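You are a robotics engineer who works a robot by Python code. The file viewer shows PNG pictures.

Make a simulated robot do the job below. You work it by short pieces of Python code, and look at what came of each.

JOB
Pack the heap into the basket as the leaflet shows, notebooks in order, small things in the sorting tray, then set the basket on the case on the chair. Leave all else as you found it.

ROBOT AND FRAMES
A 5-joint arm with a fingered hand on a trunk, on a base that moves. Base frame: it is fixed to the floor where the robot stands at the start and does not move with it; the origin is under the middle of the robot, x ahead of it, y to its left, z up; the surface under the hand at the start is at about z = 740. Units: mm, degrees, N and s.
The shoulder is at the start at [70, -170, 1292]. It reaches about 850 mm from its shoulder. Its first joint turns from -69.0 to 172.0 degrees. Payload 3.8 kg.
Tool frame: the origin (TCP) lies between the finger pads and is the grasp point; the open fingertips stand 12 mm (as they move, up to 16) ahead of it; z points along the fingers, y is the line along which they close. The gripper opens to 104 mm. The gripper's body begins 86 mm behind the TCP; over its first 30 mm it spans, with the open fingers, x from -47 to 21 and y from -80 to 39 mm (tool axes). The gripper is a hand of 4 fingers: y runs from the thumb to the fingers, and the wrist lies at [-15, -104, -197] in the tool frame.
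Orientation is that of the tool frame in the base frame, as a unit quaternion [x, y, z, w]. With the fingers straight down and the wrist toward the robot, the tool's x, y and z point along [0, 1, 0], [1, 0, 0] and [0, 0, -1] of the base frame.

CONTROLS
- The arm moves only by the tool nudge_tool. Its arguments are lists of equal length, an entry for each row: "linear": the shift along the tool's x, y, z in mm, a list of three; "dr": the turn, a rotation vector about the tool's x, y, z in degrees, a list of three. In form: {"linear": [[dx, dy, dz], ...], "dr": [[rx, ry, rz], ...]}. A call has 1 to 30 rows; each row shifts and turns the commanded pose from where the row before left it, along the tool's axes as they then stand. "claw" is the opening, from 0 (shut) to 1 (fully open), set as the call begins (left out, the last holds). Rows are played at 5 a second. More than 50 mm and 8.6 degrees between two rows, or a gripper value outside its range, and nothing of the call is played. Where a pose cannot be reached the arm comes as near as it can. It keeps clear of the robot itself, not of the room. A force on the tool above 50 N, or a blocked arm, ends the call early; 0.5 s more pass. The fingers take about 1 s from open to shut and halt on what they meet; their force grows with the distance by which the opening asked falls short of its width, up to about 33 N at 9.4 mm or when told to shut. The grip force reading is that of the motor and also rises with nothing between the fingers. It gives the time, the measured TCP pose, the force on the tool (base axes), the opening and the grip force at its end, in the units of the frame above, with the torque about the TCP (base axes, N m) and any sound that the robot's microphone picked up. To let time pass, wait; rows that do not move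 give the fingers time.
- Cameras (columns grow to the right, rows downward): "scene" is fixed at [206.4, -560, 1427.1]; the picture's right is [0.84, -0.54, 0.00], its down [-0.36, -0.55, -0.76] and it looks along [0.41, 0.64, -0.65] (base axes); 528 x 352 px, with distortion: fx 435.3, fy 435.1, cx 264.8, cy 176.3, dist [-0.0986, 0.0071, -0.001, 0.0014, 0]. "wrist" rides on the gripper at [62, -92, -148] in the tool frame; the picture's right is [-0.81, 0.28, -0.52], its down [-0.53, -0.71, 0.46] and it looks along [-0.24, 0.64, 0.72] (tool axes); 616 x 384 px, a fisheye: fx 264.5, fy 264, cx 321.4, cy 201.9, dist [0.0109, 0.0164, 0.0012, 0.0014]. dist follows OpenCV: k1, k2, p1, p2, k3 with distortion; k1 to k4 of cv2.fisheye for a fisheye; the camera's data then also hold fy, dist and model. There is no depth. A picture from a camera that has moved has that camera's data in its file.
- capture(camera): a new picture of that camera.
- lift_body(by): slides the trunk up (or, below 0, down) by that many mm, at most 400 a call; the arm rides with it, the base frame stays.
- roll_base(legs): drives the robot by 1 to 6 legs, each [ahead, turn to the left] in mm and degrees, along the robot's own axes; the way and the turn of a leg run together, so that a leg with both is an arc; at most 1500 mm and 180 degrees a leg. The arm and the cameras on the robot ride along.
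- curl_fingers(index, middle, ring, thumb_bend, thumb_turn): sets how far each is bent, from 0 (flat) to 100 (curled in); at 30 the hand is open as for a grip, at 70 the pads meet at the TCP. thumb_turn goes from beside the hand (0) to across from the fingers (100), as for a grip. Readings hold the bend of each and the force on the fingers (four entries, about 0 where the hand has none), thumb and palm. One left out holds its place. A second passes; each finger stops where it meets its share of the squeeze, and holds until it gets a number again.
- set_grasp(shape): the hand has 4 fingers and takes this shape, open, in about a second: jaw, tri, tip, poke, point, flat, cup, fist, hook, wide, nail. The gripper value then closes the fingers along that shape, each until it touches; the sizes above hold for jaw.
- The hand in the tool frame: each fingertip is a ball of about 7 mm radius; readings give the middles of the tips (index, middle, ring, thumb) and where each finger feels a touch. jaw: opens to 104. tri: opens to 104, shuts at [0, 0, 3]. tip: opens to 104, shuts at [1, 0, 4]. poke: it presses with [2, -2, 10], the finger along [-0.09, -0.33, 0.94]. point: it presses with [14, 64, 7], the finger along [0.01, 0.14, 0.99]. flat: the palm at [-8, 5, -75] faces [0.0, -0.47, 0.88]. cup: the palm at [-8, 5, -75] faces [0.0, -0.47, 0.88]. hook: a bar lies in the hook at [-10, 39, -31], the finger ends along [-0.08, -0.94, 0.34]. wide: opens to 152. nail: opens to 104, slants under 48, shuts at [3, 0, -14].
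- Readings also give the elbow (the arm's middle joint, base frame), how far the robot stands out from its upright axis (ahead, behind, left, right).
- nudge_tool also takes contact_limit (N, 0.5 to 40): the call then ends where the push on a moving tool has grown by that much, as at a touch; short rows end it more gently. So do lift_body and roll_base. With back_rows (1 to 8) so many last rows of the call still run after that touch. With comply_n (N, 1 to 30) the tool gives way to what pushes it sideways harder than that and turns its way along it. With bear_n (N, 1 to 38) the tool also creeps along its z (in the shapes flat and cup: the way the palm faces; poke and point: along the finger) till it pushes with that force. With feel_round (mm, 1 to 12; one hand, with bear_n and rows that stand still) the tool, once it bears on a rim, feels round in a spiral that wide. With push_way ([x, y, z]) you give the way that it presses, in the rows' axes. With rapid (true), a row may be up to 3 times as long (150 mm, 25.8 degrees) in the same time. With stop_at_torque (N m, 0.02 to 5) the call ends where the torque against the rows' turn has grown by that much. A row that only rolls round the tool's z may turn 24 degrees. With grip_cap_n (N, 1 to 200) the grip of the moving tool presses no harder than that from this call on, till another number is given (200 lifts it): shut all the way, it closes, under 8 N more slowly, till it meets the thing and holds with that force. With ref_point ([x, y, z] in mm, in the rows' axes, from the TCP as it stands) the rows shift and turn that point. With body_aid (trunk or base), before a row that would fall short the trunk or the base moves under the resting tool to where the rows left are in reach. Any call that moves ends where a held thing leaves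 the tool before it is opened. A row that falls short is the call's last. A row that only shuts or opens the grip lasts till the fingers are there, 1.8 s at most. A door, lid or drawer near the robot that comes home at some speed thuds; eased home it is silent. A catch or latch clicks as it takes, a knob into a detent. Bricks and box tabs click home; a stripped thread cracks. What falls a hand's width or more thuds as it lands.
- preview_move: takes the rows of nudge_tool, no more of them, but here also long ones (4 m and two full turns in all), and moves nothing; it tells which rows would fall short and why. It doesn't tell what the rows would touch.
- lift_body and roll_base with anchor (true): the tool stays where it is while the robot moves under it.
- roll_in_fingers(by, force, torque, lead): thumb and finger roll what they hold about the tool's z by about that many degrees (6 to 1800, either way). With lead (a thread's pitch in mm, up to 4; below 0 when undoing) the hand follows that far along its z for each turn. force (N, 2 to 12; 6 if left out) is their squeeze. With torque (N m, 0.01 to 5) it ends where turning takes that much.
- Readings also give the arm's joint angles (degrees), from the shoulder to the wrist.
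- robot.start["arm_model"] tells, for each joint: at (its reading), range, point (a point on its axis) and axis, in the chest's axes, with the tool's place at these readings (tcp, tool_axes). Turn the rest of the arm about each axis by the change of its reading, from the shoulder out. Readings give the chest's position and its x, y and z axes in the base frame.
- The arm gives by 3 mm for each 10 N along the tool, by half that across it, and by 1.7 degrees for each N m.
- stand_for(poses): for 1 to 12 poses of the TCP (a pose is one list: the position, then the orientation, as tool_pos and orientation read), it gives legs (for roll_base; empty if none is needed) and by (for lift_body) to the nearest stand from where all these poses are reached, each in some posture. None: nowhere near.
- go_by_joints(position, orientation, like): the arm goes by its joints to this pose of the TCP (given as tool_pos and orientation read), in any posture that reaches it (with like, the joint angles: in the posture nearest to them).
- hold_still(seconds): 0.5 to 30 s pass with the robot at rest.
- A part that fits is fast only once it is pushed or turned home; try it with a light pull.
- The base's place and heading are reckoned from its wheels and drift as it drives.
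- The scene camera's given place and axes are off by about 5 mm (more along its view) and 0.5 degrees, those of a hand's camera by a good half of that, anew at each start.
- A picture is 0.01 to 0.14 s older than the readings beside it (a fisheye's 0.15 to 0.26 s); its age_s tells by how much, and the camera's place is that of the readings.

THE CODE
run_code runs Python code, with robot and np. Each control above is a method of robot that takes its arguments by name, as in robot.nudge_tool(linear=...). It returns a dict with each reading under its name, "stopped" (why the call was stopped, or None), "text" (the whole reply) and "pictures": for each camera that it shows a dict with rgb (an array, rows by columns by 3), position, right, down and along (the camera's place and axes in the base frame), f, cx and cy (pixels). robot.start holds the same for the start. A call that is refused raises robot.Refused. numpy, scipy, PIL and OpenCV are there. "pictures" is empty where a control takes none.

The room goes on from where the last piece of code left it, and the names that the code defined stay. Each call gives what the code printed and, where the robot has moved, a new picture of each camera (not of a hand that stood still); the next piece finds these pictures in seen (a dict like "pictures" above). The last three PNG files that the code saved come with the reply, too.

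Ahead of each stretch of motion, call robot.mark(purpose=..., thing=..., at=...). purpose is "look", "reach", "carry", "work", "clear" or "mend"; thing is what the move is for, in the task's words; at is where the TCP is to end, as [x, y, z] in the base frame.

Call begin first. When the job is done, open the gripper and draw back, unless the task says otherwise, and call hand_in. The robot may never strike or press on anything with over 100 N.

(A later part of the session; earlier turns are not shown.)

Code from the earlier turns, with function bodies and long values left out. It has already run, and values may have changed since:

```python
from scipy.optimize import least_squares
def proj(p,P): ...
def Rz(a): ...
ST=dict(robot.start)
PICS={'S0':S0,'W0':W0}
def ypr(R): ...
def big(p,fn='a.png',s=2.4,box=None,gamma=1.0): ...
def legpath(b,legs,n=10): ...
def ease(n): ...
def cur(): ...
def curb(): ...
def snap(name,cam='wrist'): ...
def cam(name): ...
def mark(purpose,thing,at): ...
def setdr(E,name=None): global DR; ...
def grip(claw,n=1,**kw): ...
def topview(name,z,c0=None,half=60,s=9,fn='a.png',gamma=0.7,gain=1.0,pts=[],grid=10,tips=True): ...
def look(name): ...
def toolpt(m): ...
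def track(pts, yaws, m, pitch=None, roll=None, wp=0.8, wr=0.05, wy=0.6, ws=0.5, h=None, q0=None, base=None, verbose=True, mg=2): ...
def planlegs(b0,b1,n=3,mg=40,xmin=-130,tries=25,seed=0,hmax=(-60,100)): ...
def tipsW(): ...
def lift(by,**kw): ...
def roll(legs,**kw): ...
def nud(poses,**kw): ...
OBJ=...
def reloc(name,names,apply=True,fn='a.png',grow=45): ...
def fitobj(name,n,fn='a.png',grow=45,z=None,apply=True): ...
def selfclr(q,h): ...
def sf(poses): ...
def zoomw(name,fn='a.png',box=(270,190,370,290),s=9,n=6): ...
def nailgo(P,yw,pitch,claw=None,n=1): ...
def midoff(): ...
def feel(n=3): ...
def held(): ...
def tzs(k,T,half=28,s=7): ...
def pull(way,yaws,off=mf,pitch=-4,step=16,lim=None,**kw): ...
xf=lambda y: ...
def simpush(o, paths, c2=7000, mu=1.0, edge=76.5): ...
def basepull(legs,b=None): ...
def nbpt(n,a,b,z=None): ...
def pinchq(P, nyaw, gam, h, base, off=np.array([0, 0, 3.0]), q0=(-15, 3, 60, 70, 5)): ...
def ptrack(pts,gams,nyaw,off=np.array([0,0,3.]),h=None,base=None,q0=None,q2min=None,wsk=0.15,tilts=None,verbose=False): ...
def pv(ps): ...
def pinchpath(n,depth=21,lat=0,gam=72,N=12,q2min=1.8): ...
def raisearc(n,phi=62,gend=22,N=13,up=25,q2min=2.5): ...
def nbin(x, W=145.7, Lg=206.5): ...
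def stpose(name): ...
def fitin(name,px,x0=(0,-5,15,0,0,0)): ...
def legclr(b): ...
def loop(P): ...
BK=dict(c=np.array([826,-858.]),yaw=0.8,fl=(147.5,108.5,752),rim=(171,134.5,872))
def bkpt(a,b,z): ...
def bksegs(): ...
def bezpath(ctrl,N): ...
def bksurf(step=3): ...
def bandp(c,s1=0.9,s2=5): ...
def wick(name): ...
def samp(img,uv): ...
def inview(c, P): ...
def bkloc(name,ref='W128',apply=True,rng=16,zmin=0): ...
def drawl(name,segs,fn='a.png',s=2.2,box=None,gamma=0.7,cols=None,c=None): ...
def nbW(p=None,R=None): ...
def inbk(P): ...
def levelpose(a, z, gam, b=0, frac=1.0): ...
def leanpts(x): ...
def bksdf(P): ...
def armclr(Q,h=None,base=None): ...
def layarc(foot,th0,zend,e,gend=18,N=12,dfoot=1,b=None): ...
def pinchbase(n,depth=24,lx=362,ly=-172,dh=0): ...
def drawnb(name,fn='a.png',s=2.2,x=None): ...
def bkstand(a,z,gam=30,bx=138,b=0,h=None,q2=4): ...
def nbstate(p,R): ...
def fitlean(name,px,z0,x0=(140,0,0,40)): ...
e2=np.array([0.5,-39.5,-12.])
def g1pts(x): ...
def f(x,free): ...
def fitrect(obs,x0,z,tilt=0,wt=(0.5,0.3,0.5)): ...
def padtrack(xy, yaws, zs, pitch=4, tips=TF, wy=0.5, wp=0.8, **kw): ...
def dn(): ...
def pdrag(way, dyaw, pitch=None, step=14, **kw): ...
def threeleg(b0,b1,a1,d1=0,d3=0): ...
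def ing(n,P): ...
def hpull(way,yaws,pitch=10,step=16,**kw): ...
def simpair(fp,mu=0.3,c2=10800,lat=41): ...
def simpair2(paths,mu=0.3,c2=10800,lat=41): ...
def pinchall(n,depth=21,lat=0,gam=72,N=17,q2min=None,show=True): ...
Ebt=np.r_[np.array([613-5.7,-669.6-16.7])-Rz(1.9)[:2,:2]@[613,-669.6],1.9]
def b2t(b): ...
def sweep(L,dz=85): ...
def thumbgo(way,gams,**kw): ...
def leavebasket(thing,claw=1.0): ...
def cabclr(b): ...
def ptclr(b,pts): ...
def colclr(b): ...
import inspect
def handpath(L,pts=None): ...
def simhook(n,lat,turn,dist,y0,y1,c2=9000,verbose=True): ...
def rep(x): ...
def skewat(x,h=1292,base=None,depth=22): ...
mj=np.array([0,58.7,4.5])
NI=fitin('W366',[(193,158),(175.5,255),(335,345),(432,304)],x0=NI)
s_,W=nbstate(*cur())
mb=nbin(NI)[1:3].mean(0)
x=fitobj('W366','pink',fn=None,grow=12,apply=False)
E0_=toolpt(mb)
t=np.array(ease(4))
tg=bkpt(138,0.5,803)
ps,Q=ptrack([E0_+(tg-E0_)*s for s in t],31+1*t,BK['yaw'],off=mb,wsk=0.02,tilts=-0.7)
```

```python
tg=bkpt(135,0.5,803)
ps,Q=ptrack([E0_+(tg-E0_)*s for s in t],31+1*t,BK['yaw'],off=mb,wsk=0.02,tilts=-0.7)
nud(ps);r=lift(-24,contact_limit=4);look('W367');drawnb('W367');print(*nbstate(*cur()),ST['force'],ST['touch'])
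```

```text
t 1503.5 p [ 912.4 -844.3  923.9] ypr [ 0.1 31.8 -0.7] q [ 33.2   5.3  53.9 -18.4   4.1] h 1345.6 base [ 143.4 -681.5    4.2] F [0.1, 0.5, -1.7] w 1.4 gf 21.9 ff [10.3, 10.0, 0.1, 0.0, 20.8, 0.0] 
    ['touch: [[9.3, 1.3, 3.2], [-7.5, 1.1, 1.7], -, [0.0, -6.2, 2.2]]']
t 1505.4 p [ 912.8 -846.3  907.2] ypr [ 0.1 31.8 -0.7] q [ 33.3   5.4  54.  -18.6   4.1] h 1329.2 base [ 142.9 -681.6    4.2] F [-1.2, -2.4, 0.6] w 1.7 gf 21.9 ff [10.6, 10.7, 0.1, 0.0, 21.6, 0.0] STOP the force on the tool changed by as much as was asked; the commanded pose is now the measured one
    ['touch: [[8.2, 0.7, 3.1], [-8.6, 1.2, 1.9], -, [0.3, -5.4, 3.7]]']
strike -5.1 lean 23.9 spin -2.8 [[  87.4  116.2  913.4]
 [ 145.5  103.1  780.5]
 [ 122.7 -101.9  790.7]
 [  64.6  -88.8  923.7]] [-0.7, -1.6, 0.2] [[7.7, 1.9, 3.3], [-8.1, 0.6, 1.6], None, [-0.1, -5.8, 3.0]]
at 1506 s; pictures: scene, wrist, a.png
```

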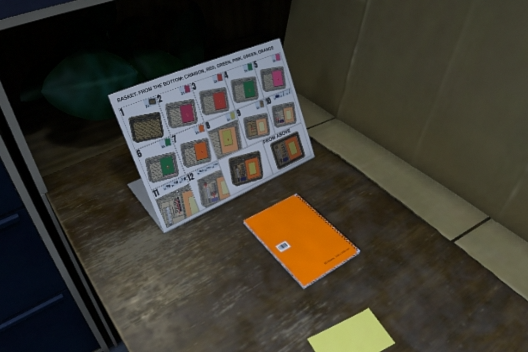

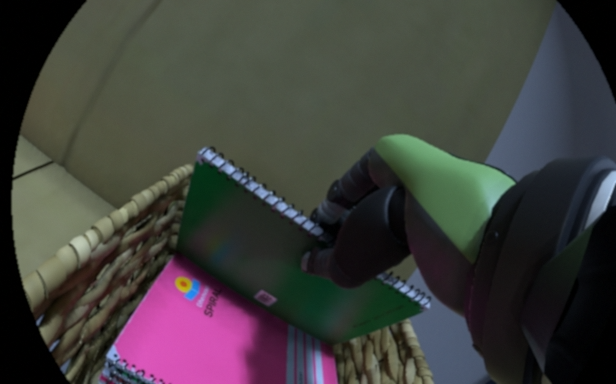

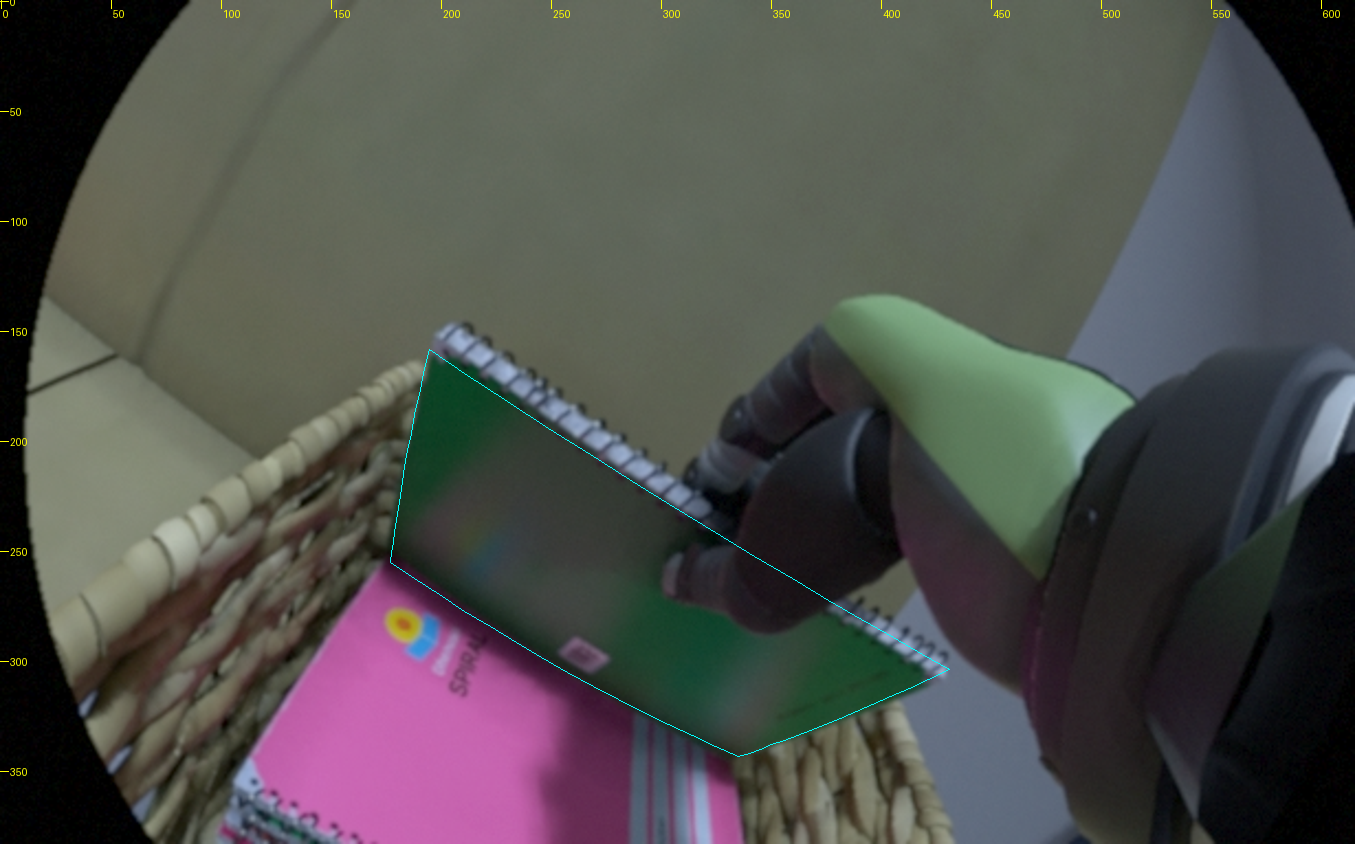

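```python
E0_=inbk(toolpt([0,0,3]));ps,Q=ptrack([bkpt(*(E0_+[d,-d*0.25,0])) for d in (4,8,11)],[32,32,32],BK['yaw'],wsk=0.02,tilts=[-0.4,0,0.4])
nud(ps);look('W368');drawnb('W368');print(*nbstate(*cur()),ST['force'],ST['touch'])
```

```text
t 1506.9 p [ 923.6 -850.   909.3] ypr [-1.4 32.   0.6] q [ 36.2   5.5  49.  -16.5   5.3] h 1328.1 base [ 141.7 -681.4    4.2] F [-2.2, -4.0, 2.5] w 1.7 gf 21.8 ff [8.8, 13.0, 0.0, 0.0, 22.7, 0.0] 
    ['touch: [[7.2, 2.3, 3.6], [-7.5, 1.0, 2.2], -, [-1.4, -5.6, 3.2]]']
strike -6.4 lean 24.0 spin -1.7 [[  99.9  112.   917.7]
 [ 158.2  100.8  784.6]
 [ 132.6 -104.   790.7]
 [  74.4  -92.8  923.8]] [-2.2, -2.7, 2.8] [[7.4, 1.4, 3.9], [-8.7, 1.1, 1.8], None, [-0.8, -6.0, 3.3]]
at 1507 s; pictures: scene, wrist, a.png
```

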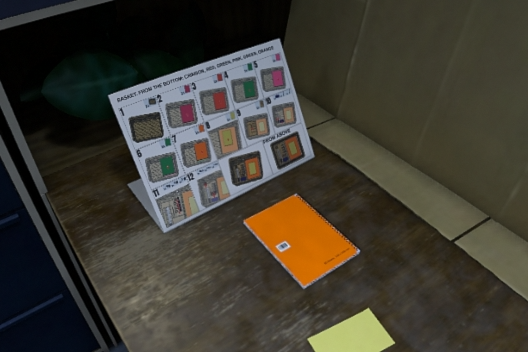

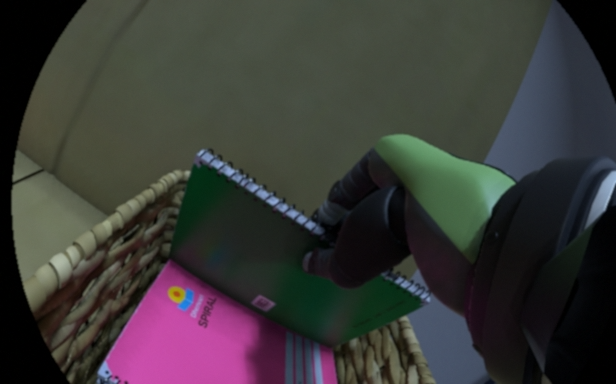

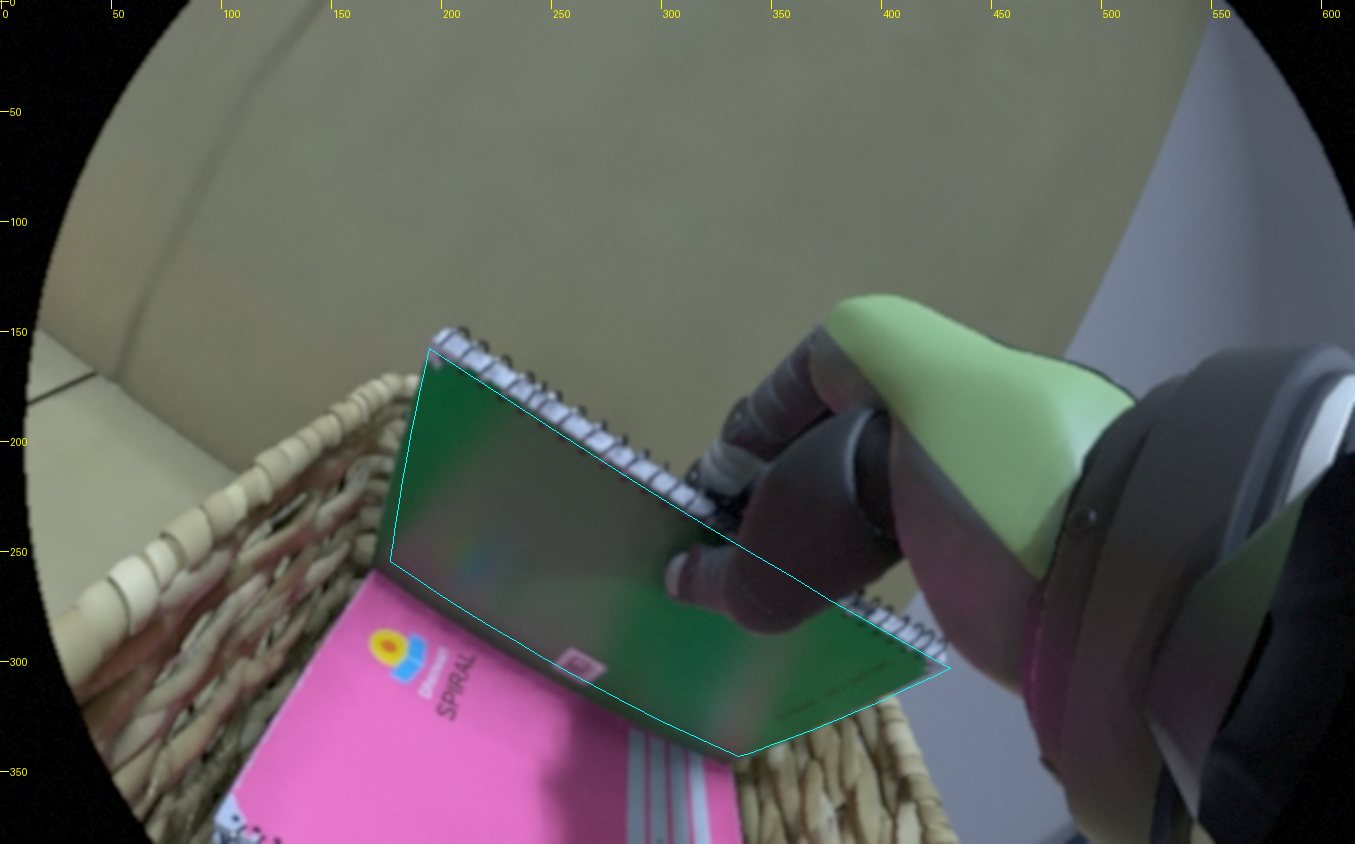

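```python
NI=fitin('W368',[(194,157),(170,259),(332,349),(430,304)],x0=NI);print(*nbstate(*cur()))
grip(0.68,n=4);look('W369');big(PICS['W369'],'a.png',s=2.2,gamma=0.7);print(ST['touch'],ST['fingertips'],ST['finger forces'])
```

```text
[ 1.9 -6.6 15.9 -3.1 11.5  2.9] [ 0.1 -0.1  0.4  0.2 -0.4 -0.  -0.  -0.2 -0.8]
strike -5.9 lean 20.7 spin -1.1 [[  97.9  112.3  918.8]
 [ 148.7  104.1  782.5]
 [ 126.2 -101.1  786.3]
 [  75.3  -93.   922.6]]
t 1510.3 p [ 924.1 -849.7  908.8] ypr [-1.4 32.1  0.7] q [ 36.1   5.6  49.1 -16.4   5.4] h 1327.1 base [ 142.4 -681.7    4.2] F [-0.6, 0.2, 0.8] w 71.6 gf 0.0 ff [0.0, 0.0, 0.0, 0.0, 0.4, 0.0] 
    ['mean force: [-0.49, -0.68, 0.2]', 'touch: [-, -, -, [0.3, -37.3, 3.0]]']
[None, None, None, [-0.1, -35.8, 2.5]] [[8.0, 42.2, 4.1], [-8.9, 41.7, 4.3], [-24.6, -7.0, -55.3], [-0.3, -44.9, 2.8]] [0.0, 0.0, 0.0, 0.0, 0.4, 0.0]
at 1511 s; pictures: scene, wrist, a.png
```

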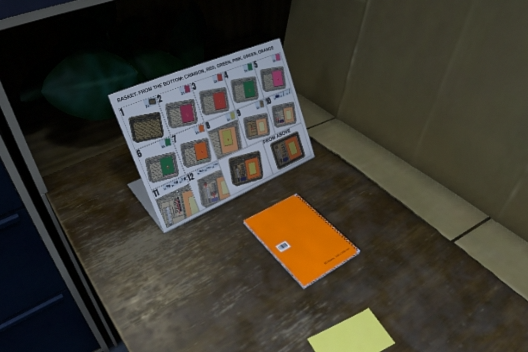

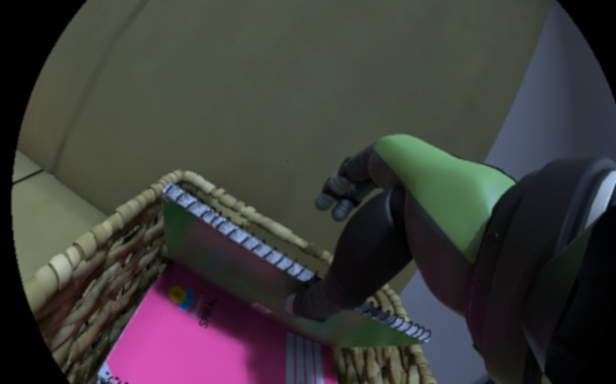

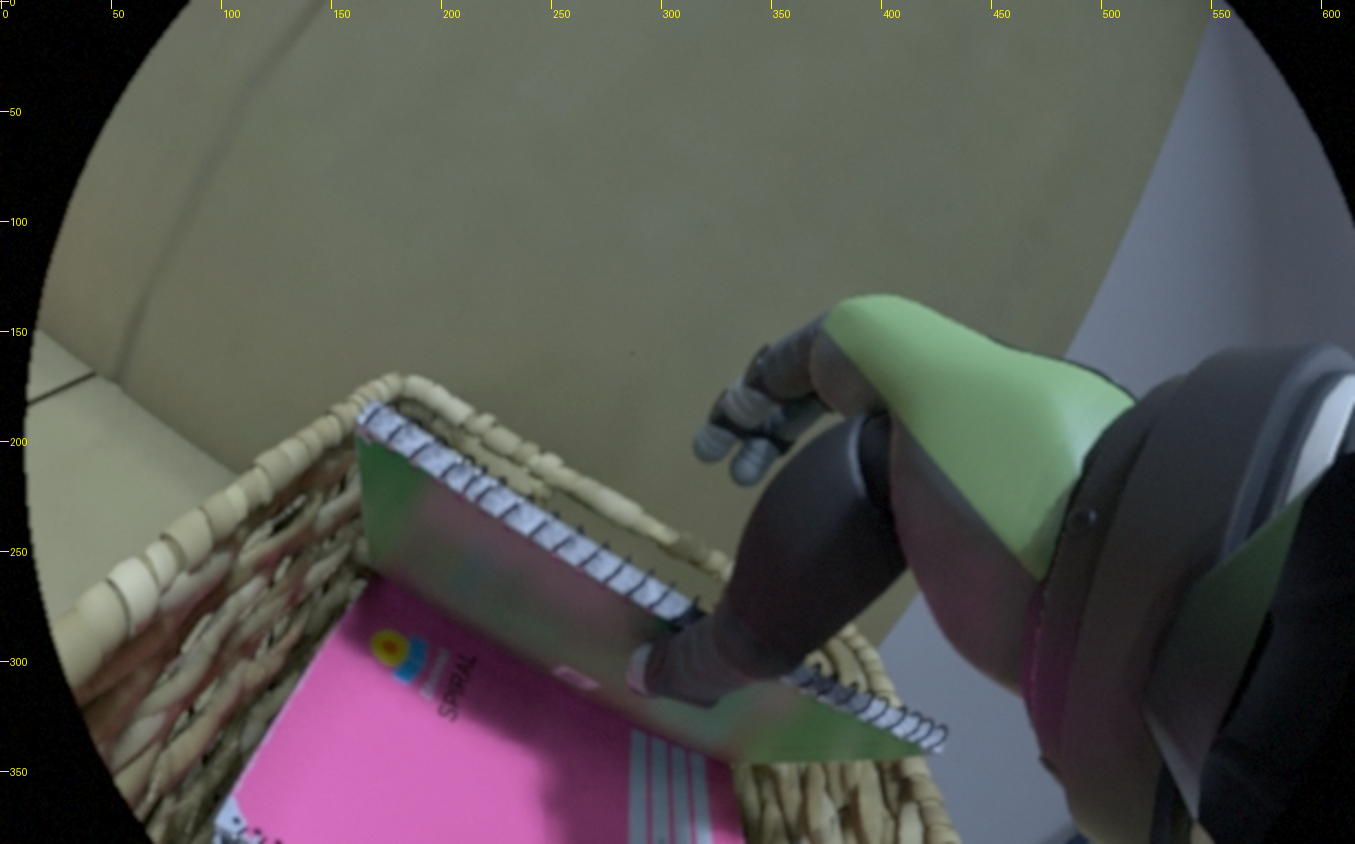

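```python
X=fitlean('W369',[(162,190),(168,260),(332,346),(427,342)],z0=787);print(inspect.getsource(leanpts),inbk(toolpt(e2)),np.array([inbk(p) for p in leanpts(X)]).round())
ps,Q=layarc(X[:3],X[4],787+28,e2,gend=19,b=2,dfoot=149.5-X[0]);pv(ps)
```

```text
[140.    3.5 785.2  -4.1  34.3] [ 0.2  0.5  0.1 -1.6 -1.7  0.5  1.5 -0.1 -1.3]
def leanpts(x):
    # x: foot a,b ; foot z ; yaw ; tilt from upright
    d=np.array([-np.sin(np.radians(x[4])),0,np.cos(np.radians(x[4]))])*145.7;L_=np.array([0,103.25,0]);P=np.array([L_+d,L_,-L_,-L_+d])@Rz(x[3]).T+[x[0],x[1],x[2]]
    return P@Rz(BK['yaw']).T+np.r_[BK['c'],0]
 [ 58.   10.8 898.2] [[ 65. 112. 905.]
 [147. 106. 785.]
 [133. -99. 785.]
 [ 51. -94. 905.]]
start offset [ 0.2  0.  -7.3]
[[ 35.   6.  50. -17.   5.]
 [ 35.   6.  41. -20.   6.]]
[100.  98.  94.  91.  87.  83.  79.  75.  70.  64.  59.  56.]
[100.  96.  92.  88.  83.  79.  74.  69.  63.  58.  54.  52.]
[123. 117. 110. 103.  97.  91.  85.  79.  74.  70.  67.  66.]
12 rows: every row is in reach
at 1511 s; pictures: scene, wrist
```

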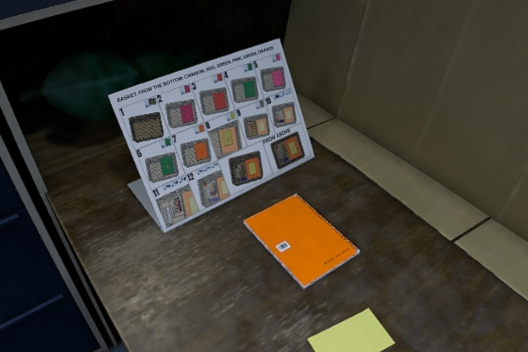

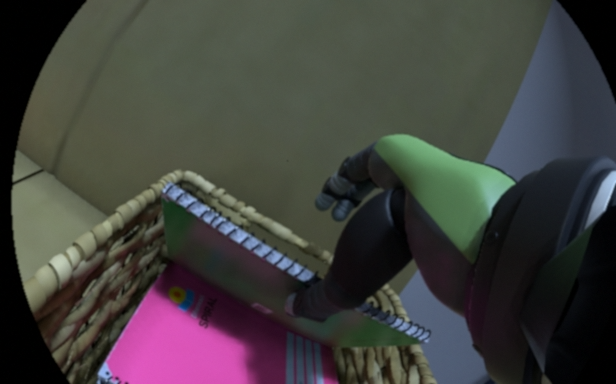

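```python
nud(ps);look('W370');print([inbk(t).round(1) for t in tipsW()],ST['touch'],ST['finger forces']);big(PICS['W370'],'a.png',s=2.2,gamma=0.7)
```

```text
t 1513.7 p [ 874.8 -860.3  817.8] ypr [-2.  19.  -0.3] q [ 34.8   5.8  40.6 -19.8   5.4] h 1329.1 base [ 141.9 -680.     4.2] F [-1.1, 1.8, 2.4] w 71.2 gf 0.0 ff [0.0, 0.1, 0.0, 0.0, 3.3, 0.0] 
    ['touch: [-, -, -, [2.6, -47.7, 4.2]]']
[array([ 90.1,   2.9, 828.1]), array([ 88.8, -13.9, 827.8]), array([ 22.7, -26.1, 868.4]), array([  6.7,  -1.8, 800.8])] [None, None, None, [2.2, -46.1, -0.8]] [0.0, 0.0, 0.0, 0.0, 5.7, 0.0]
at 1514 s; pictures: scene, wrist, a.png
```

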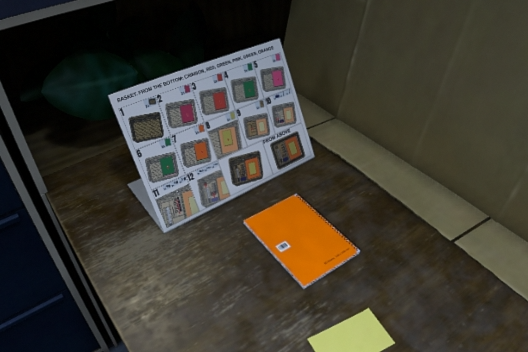

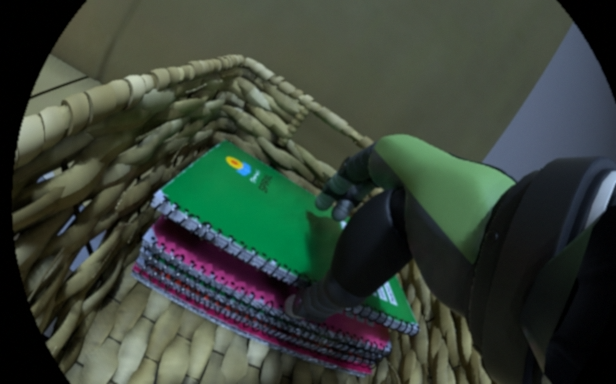

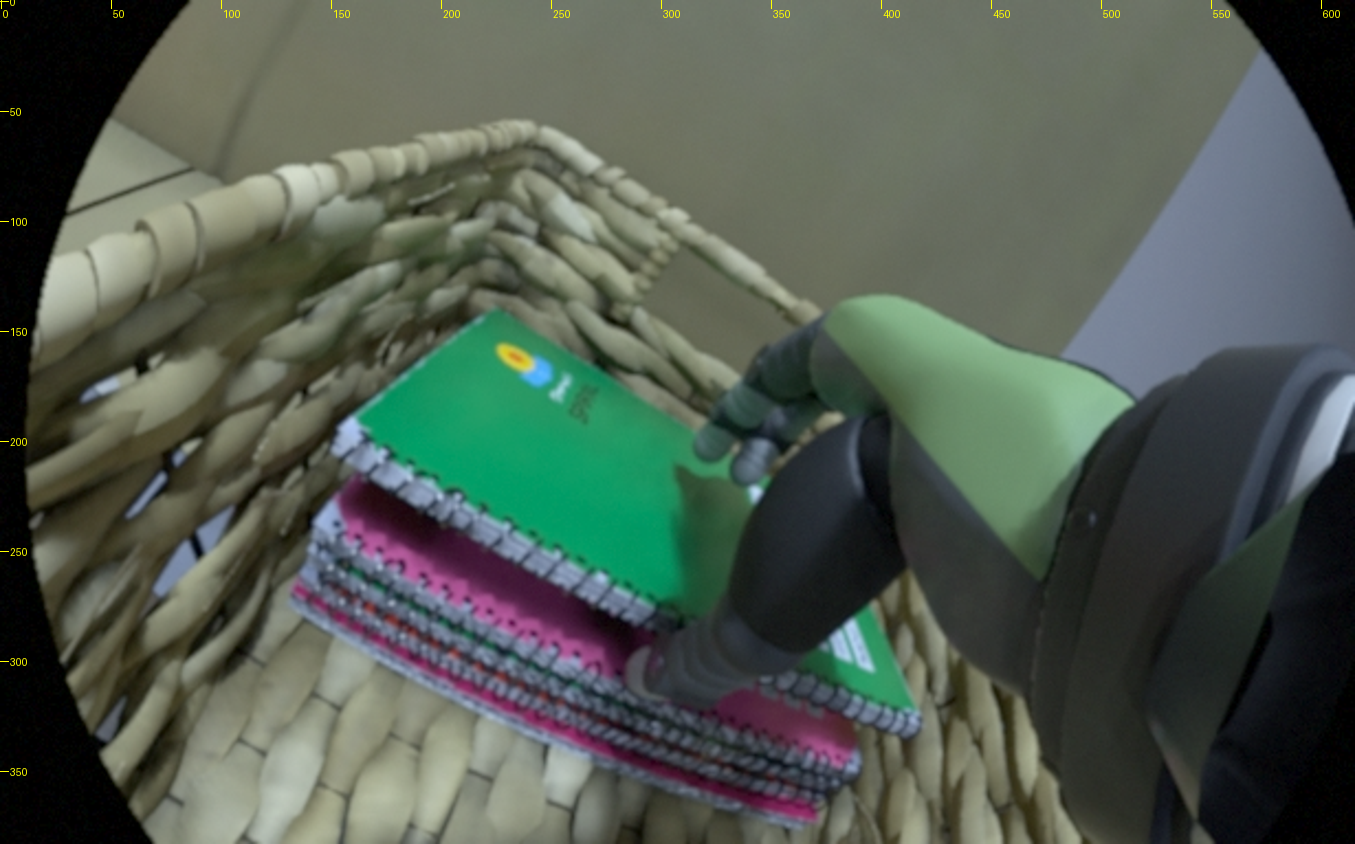

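```python
thumbgo([(-3,0,1.5),(-7,0,1),(-11,0,-2),(-14,0,-5),(-17,0,-7),(-20,0,-8)],np.linspace(18.5,14.3,6));snap('W371');big(PICS['W371'],'a.png',s=2.2,gamma=0.7);print([l for l in ST['text'].split('\n') if 'sound' in l or 'heard' in l])
```

```text
(array([60., 61., 59., 58., 57., 57.]), array([57., 57., 55., 54., 53., 54.]), array([67., 66., 63., 61., 60., 59.]))
6 rows: every row is in reach
t 1515.9 p [ 855.3 -859.7  803.1] ypr [-3.  14.4  0.1] q [ 32.9   5.8  44.1 -26.    6.3] h 1328.8 base [ 142.4 -681.2    4.2] F [0.6, 0.6, 0.8] w 71.9 gf 0.0 ff [0.0, 0.0, 0.0, 0.0, 0.1, 0.0] 
[array([ 71.5,   2.9, 809.2]), array([ 70. , -13.9, 808.9]), array([  7.4, -25.6, 854.8]), array([-11.8,   0.9, 790.2])] ['mean force: [0.15, -0.41, -0.02]']
[]
at 1516 s; pictures: scene, wrist, a.png
```

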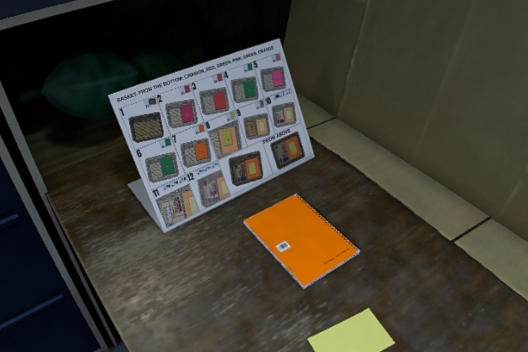

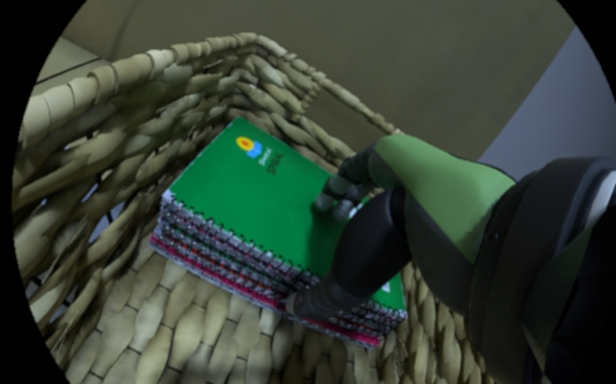

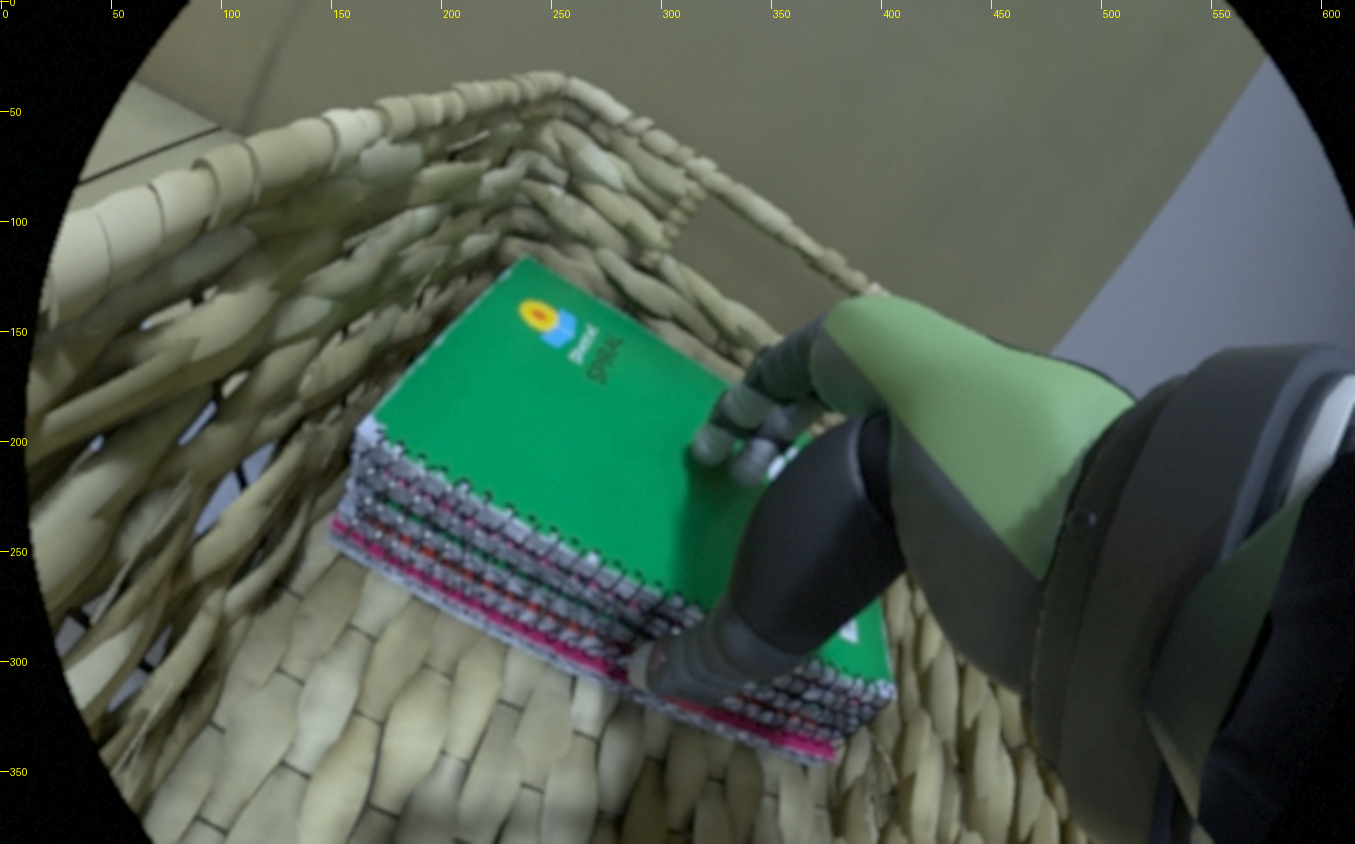

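```python
c=cam('W371');px=np.array([(162,193.5),(238,116),(406,311)])
def f(x):
    o=[x[0],x[1],x[2],145.7,206.5,x[3]];P=np.array([np.r_[o[:2],0]+Rz(o[2])@[a,b,0]+[0,0,o[5]] for a,b in ((-72.85,103.25),(72.85,103.25),(-72.85,-103.25))]);return (proj(c,P)-px).ravel()
r=least_squares(f,[904,-856,0.6,796]);print(r.x,r.fun.round(1),inbk(np.r_[r.x[:2],0]));OBJ['g2']=list(r.x[:3])+[145.7,206.5,796,'green']
leavebasket('second green notebook');look('W372');fitobj('W372','g2',grow=15,apply=False)
setdr(Ebt);bO=np.array([-34,-68,13.5]);print(curb(),colclr(bO))
L=planlegs(curb(),bO,n=3,mg=45,hmax=(-110,25),xmin=-300);handpath(L)
```

```text
[ 910.7 -851.4    1.9  793.9] [ 1.3  1.2  0.3 -4.1 -1.9  1.4] [84.8  5.5  0. ]
(array([ 66.,  84.,  98., 108., 112., 109., 104., 101., 103., 106.]), array([ 64.,  90., 121., 148., 170., 185., 194., 202., 207., 210.]), array([ 65.,  83., 109., 134., 153., 162., 163., 161., 161., 161.]))
10 rows: every row is in reach
t 1518.7 p [ 673.9 -828.3  927.3] ypr [-1.4  3.2 -0. ] q [  7.7   4.4 113.6 -81.3   6.5] h 1328.9 base [ 142.1 -681.1    4.2] F [0.2, 0.5, 0.3] w 96.4 gf 0.1 ff [0.0, 0.1, 0.0, 0.0, 0.0, 0.1] 
g2 [ 908.4 -853.9    0.2] moved [-2.3 -2.5 -1.7] n 91 inl 0.65
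[ 137.3 -713.4    6.1] 87.64136490193175
legs [[-107.6, -89.0], [-627.7, 11.8], [57.7, 84.6]] cost 5.62 via [[61.0, -653.0, -83.0], [-80.0, -43.0, -71.0], [-34.0, -68.0, 14.0]] col 44
[ 137. -713.    6.] clr 44 cab 751 [[731.0, -834.0, 927.0], [573.0, -782.0, 1069.0]]
[ 102. -708.  -24.] clr 60 cab 748 [[559.0, -1106.0, 927.0], [447.0, -983.0, 1069.0]]
[  75. -686.  -53.] clr 80 cab 740 [[274.0, -1258.0, 927.0], [238.0, -1096.0, 1069.0]]
[  61. -653.  -83.] clr 45 cab 719 [[-49.0, -1249.0, 927.0], [1.0, -1090.0, 1069.0]]
[  28. -447.  -79.] clr 67 cab 504 [[-40.0, -1048.0, 927.0], [-2.0, -887.0, 1069.0]]
[ -19. -243.  -75.] clr 104 cab 292 [[-46.0, -848.0, 927.0], [-19.0, -684.0, 1069.0]]
[-80. -43. -71.] clr 83 cab 83 [[-66.0, -648.0, 927.0], [-50.0, -483.0, 1069.0]]
[-70. -59. -43.] clr 116 cab 116 [[229.0, -585.0, 927.0], [165.0, -432.0, 1069.0]]
[-53. -68. -15.] clr 87 cab 87 [[459.0, -391.0, 927.0], [330.0, -287.0, 1069.0]]
[-34. -68.  14.] clr 88 cab 88 [[570.0, -111.0, 927.0], [407.0, -80.0, 1069.0]]
at 1519 s; pictures: scene, wrist, a.png
```

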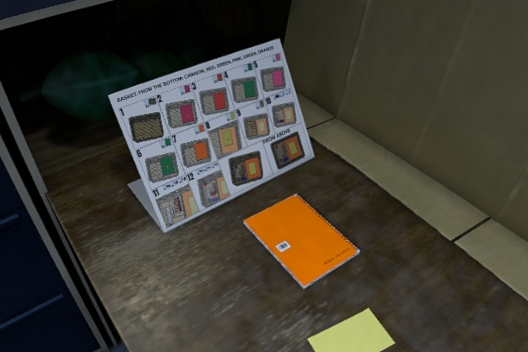

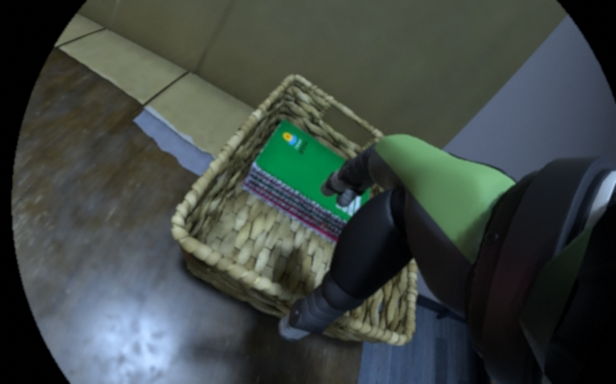

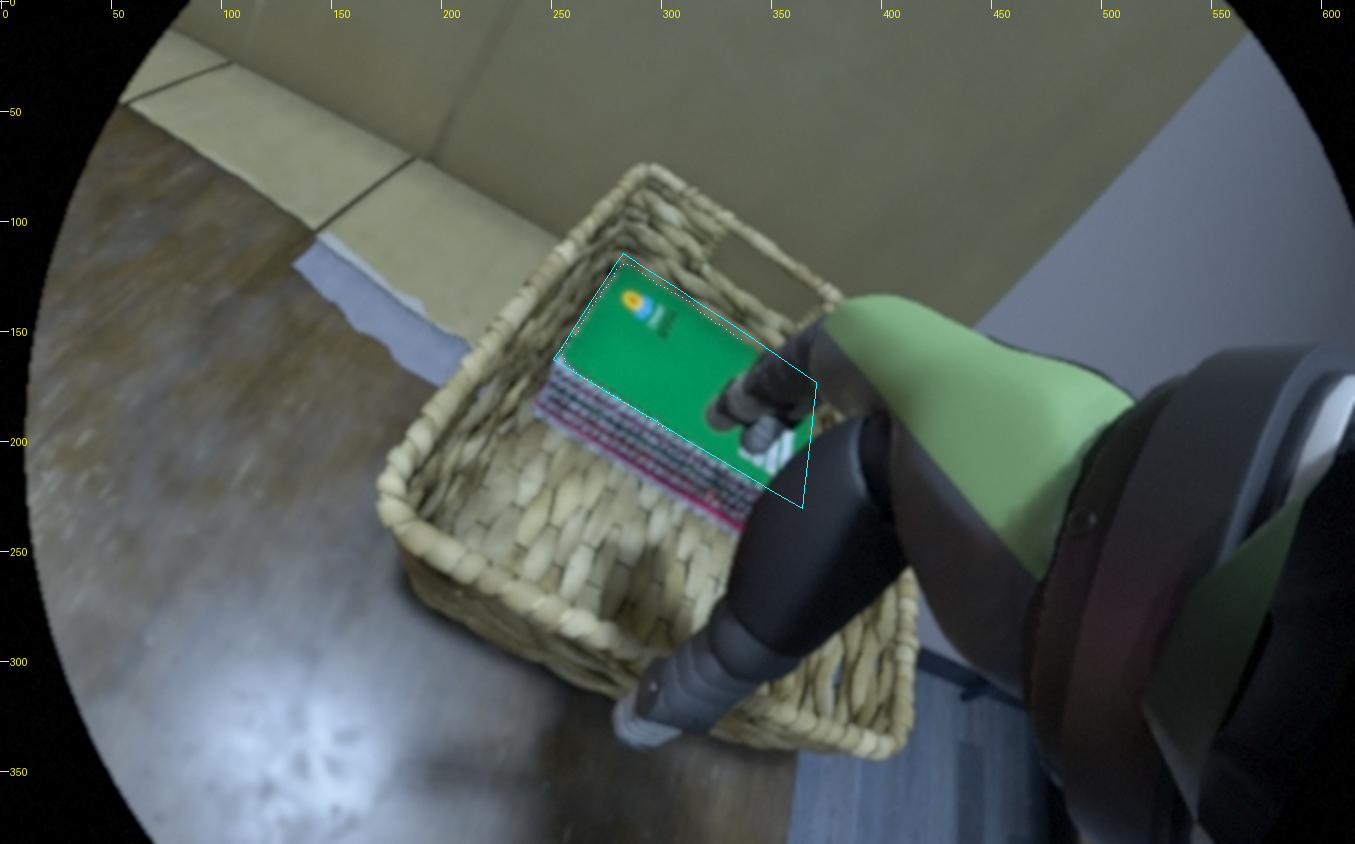

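```python
OBJ['g2'][:3]=[906.,-854.5,0.6]
mark('reach','orange notebook',[630,-85,762])
roll(L);look('W373');print(curb());reloc('W373',['orange','card'],fn='a.png')
```

```text
t 1530.5 p [ 474.7 -128.4  927.9] ypr [8.6 3.3 0.1] q [  7.7   4.3 113.6 -81.3   6.5] h 1328.4 base [-73.7 -75.8  14. ] F [-0.3, 0.2, -0.3] w 96.4 gf 0.0 ff [0.0, 0.0, 0.1, 0.1, 0.0, 0.0] 
[-73.3 -75.6  14. ]
reloc shift [30.5 -2.5 -0.3] at [ 547.8 -152.4] inliers {'orange': 200, 'card': 87} 0.76
base [-42.5 -74.8  13.7]
at 1531 s; pictures: scene, wrist, a.png
```

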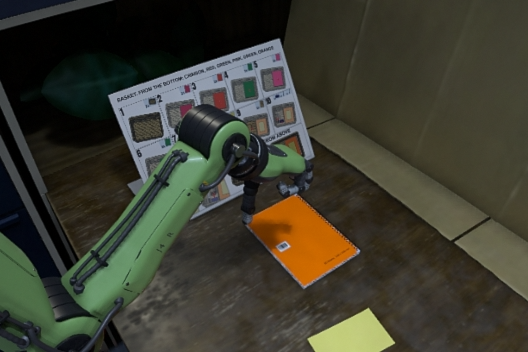

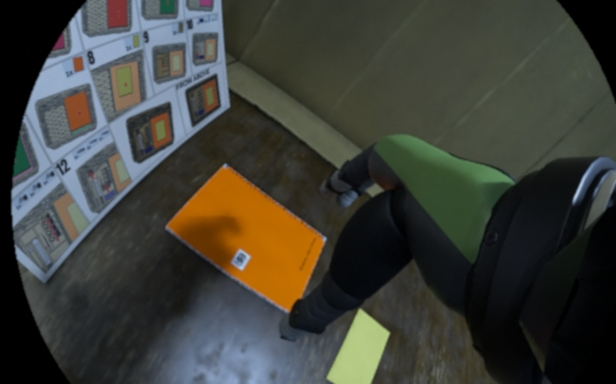

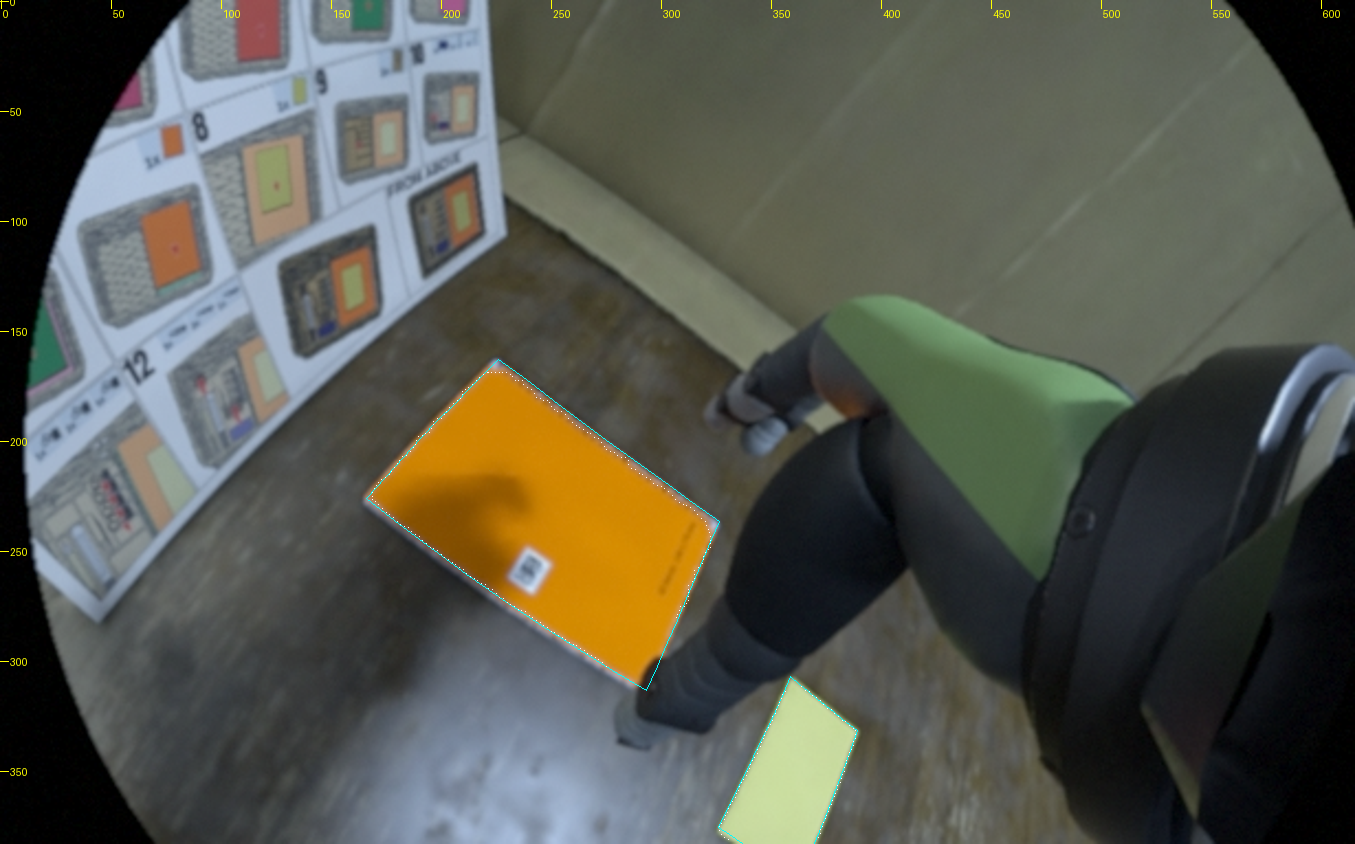

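```python
fitobj('W373','orange',fn=None)
def simO(lat,back,turn,dl,fy=15.3,c2=9000):
    b0=curb();P=nbpt('orange',95,lat)[:2];l=Rz(-b0[2])[:2,:2]@(P-b0[:2]);d=np.array([-np.sin(np.radians(fy-b0[2])),np.cos(np.radians(fy-b0[2]))])*8.5
    B=legpath(b0,[[-back,turn]],n=60);paths=[[b[:2]+Rz(b[2])[:2,:2]@(l+k*d) for k in (1,-1)] for b in B];x1=simpush(OBJ['orange'],np.array(paths),c2=c2,mu=0.3,edge=81)
    b=B[-1];x=x1.copy();u=np.array([-np.cos(np.radians(dl)),-np.sin(np.radians(dl))]);s=0
    while x[0]>201.3-0.085*(x[1]+153)+27:
        x=simpush(list(x),np.array([[b[:2]+Rz(b[2])[:2,:2]@(l+k*d+u*t) for k in (1,-1)] for t in (s,s+2)]),c2=c2,mu=0.3,edge=81);s+=2
    P=x[:2]+Rz(x[2])[:2,:2]@[-51,0];print(lat,back,turn,dl,'l',l.round(),'x1',x1.round(1),'x',x.round(1),'s',s,'b',b.round(),'pinch',(Rz(-b[2])[:2,:2]@(P-b[:2])).round(),skewat(x,h=1295,base=b))
for lat in (2,6):
  for turn in (3.5,5):
    for dl in (0,3): simO(lat,195,turn,dl)
```

```text
orange [594.6 -94.    3.2] moved [ 0.   0.5 -0.1] n 200 inl 0.68
2 195 3.5 0 l [ 708. -184.] x1 [ 422.8 -117.2   16.4] x [ 229.2 -180.2   18.8] s 204 b [-230. -127.   17.] pinch [ 372. -188.] (np.float64(1.0), array([-14.,   5.,  47.,  76.,   5.]))
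2 195 3.5 3 l [ 708. -184.] x1 [ 422.8 -117.2   16.4] x [ 230.7 -190.9   18.7] s 206 b [-230. -127.   17.] pinch [ 371. -199.] (np.float64(1.9), array([-14.,   6.,  47.,  76.,   6.]))
2 195 5 0 l [ 708. -184.] x1 [ 425.5 -108.9   22.4] x [ 229.6 -172.2   20.3] s 206 b [-230. -129.   19.] pinch [ 370. -189.] (np.float64(1.1), array([-14.,   5.,  47.,  76.,   5.]))
2 195 5 3 l [ 708. -184.] x1 [ 425.5 -108.9   22.4] x [ 229.7 -183.8   20.3] s 210 b [-230. -129.   19.] pinch [ 367. -200.] (np.float64(1.9), array([-14.,   6.,  47.,  76.,   6.]))
6 195 3.5 0 l [ 709. -181.] x1 [ 425.2 -120.9   19.6] x [ 230.  -180.1   18.9] s 204 b [-230. -127.   17.] pinch [ 373. -189.] (np.float64(0.9), array([-14.,   5.,  47.,  75.,   5.]))
6 195 3.5 3 l [ 709. -181.] x1 [ 425.2 -120.9   19.6] x [ 229.7 -191.5   18.8] s 208 b [-230. -127.   17.] pinch [ 370. -199.] (np.float64(1.9), array([-14.,   6.,  47.,  76.,   6.]))
6 195 5 0 l [ 709. -181.] x1 [ 427.5 -111.3   24.7] x [ 229.5 -185.5   30.1] s 212 b [-230. -129.   19.] pinch [ 367. -211.] (np.float64(-7.1), array([-14.,   8.,  46.,  77.,   8.]))
6 195 5 3 l [ 709. -181.] x1 [ 427.5 -111.3   24.7] x [ 230.4 -189.4   24.5] s 212 b [-230. -129.   19.] pinch [ 366. -210.] (np.float64(-1.5), array([-14.,   7.,  46.,  77.,   8.]))
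at 1531 s; pictures: none, as the robot has not moved
```

```python
H0=nbpt('orange',96,3,z=796);P0=toolpt(mj);way,s=bezpath([P0,P0+[60,10,-20],H0+[-10,0,60],H0],8)
e=ypr(cur()[1]);ps,Q=track(way,e[0]+(10-e[0])*s,mj,pitch=e[1]+(-8-e[1])*s,roll=-2*s,wr=0.3,wy=0.3)
if pv(ps):
    nud(ps);look('W374');print(tipsW().round(1));fitobj('W374','orange',fn='a.png');print(ing('orange',toolpt(mj)))
    topview('W374',749.3,c0=toolpt(mj)+[-20,0,0],half=80,s=6,fn='b.png')
```

```text
0 q [ 10.   4. 110. -81.   6.] ypr [ 8.4  2.2 -0.3] err 0.04
   3 q [ 22.   3.  86. -73.   4.] ypr [ 9.3 -2.4 -0.5] err 0.0
   6 q [ 34.   2.  54. -58.   2.] ypr [10.5 -7.  -0.6] err 0.11
   7 q [ 37.   2.  47. -56.   1.] ypr [11.  -8.9 -0.9] err 0.08
8 rows: every row is in reach
t 1535.4 p [636.7 -96.2 808.6] ypr [11.  -8.4 -0.9] q [ 37.7   2.   46.4 -55.5   1.4] h 1328.4 base [-42.4 -74.7  13.7] F [-0.5, -0.1, -0.1] w 96.4 gf 0.0 ff [0.0, 0.0, 0.1, 0.0, 0.0, 0.1] 
[[ 688.9  -78.   797.1]
 [ 693.8  -93.5  795.8]
 [ 641.2 -120.4  864.5]
 [ 578.1 -108.9  816. ]]
orange [593.4 -93.    3. ] moved [-1.2  1.  -0.1] n 216 inl 0.78
[98.5  1.2]
tips [688.9 -78.  797.1] [ 578.1 -108.9  816. ] mid [633.5 -93.4 806.5]
at 1536 s; pictures: scene, wrist, a.png, b.png
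```

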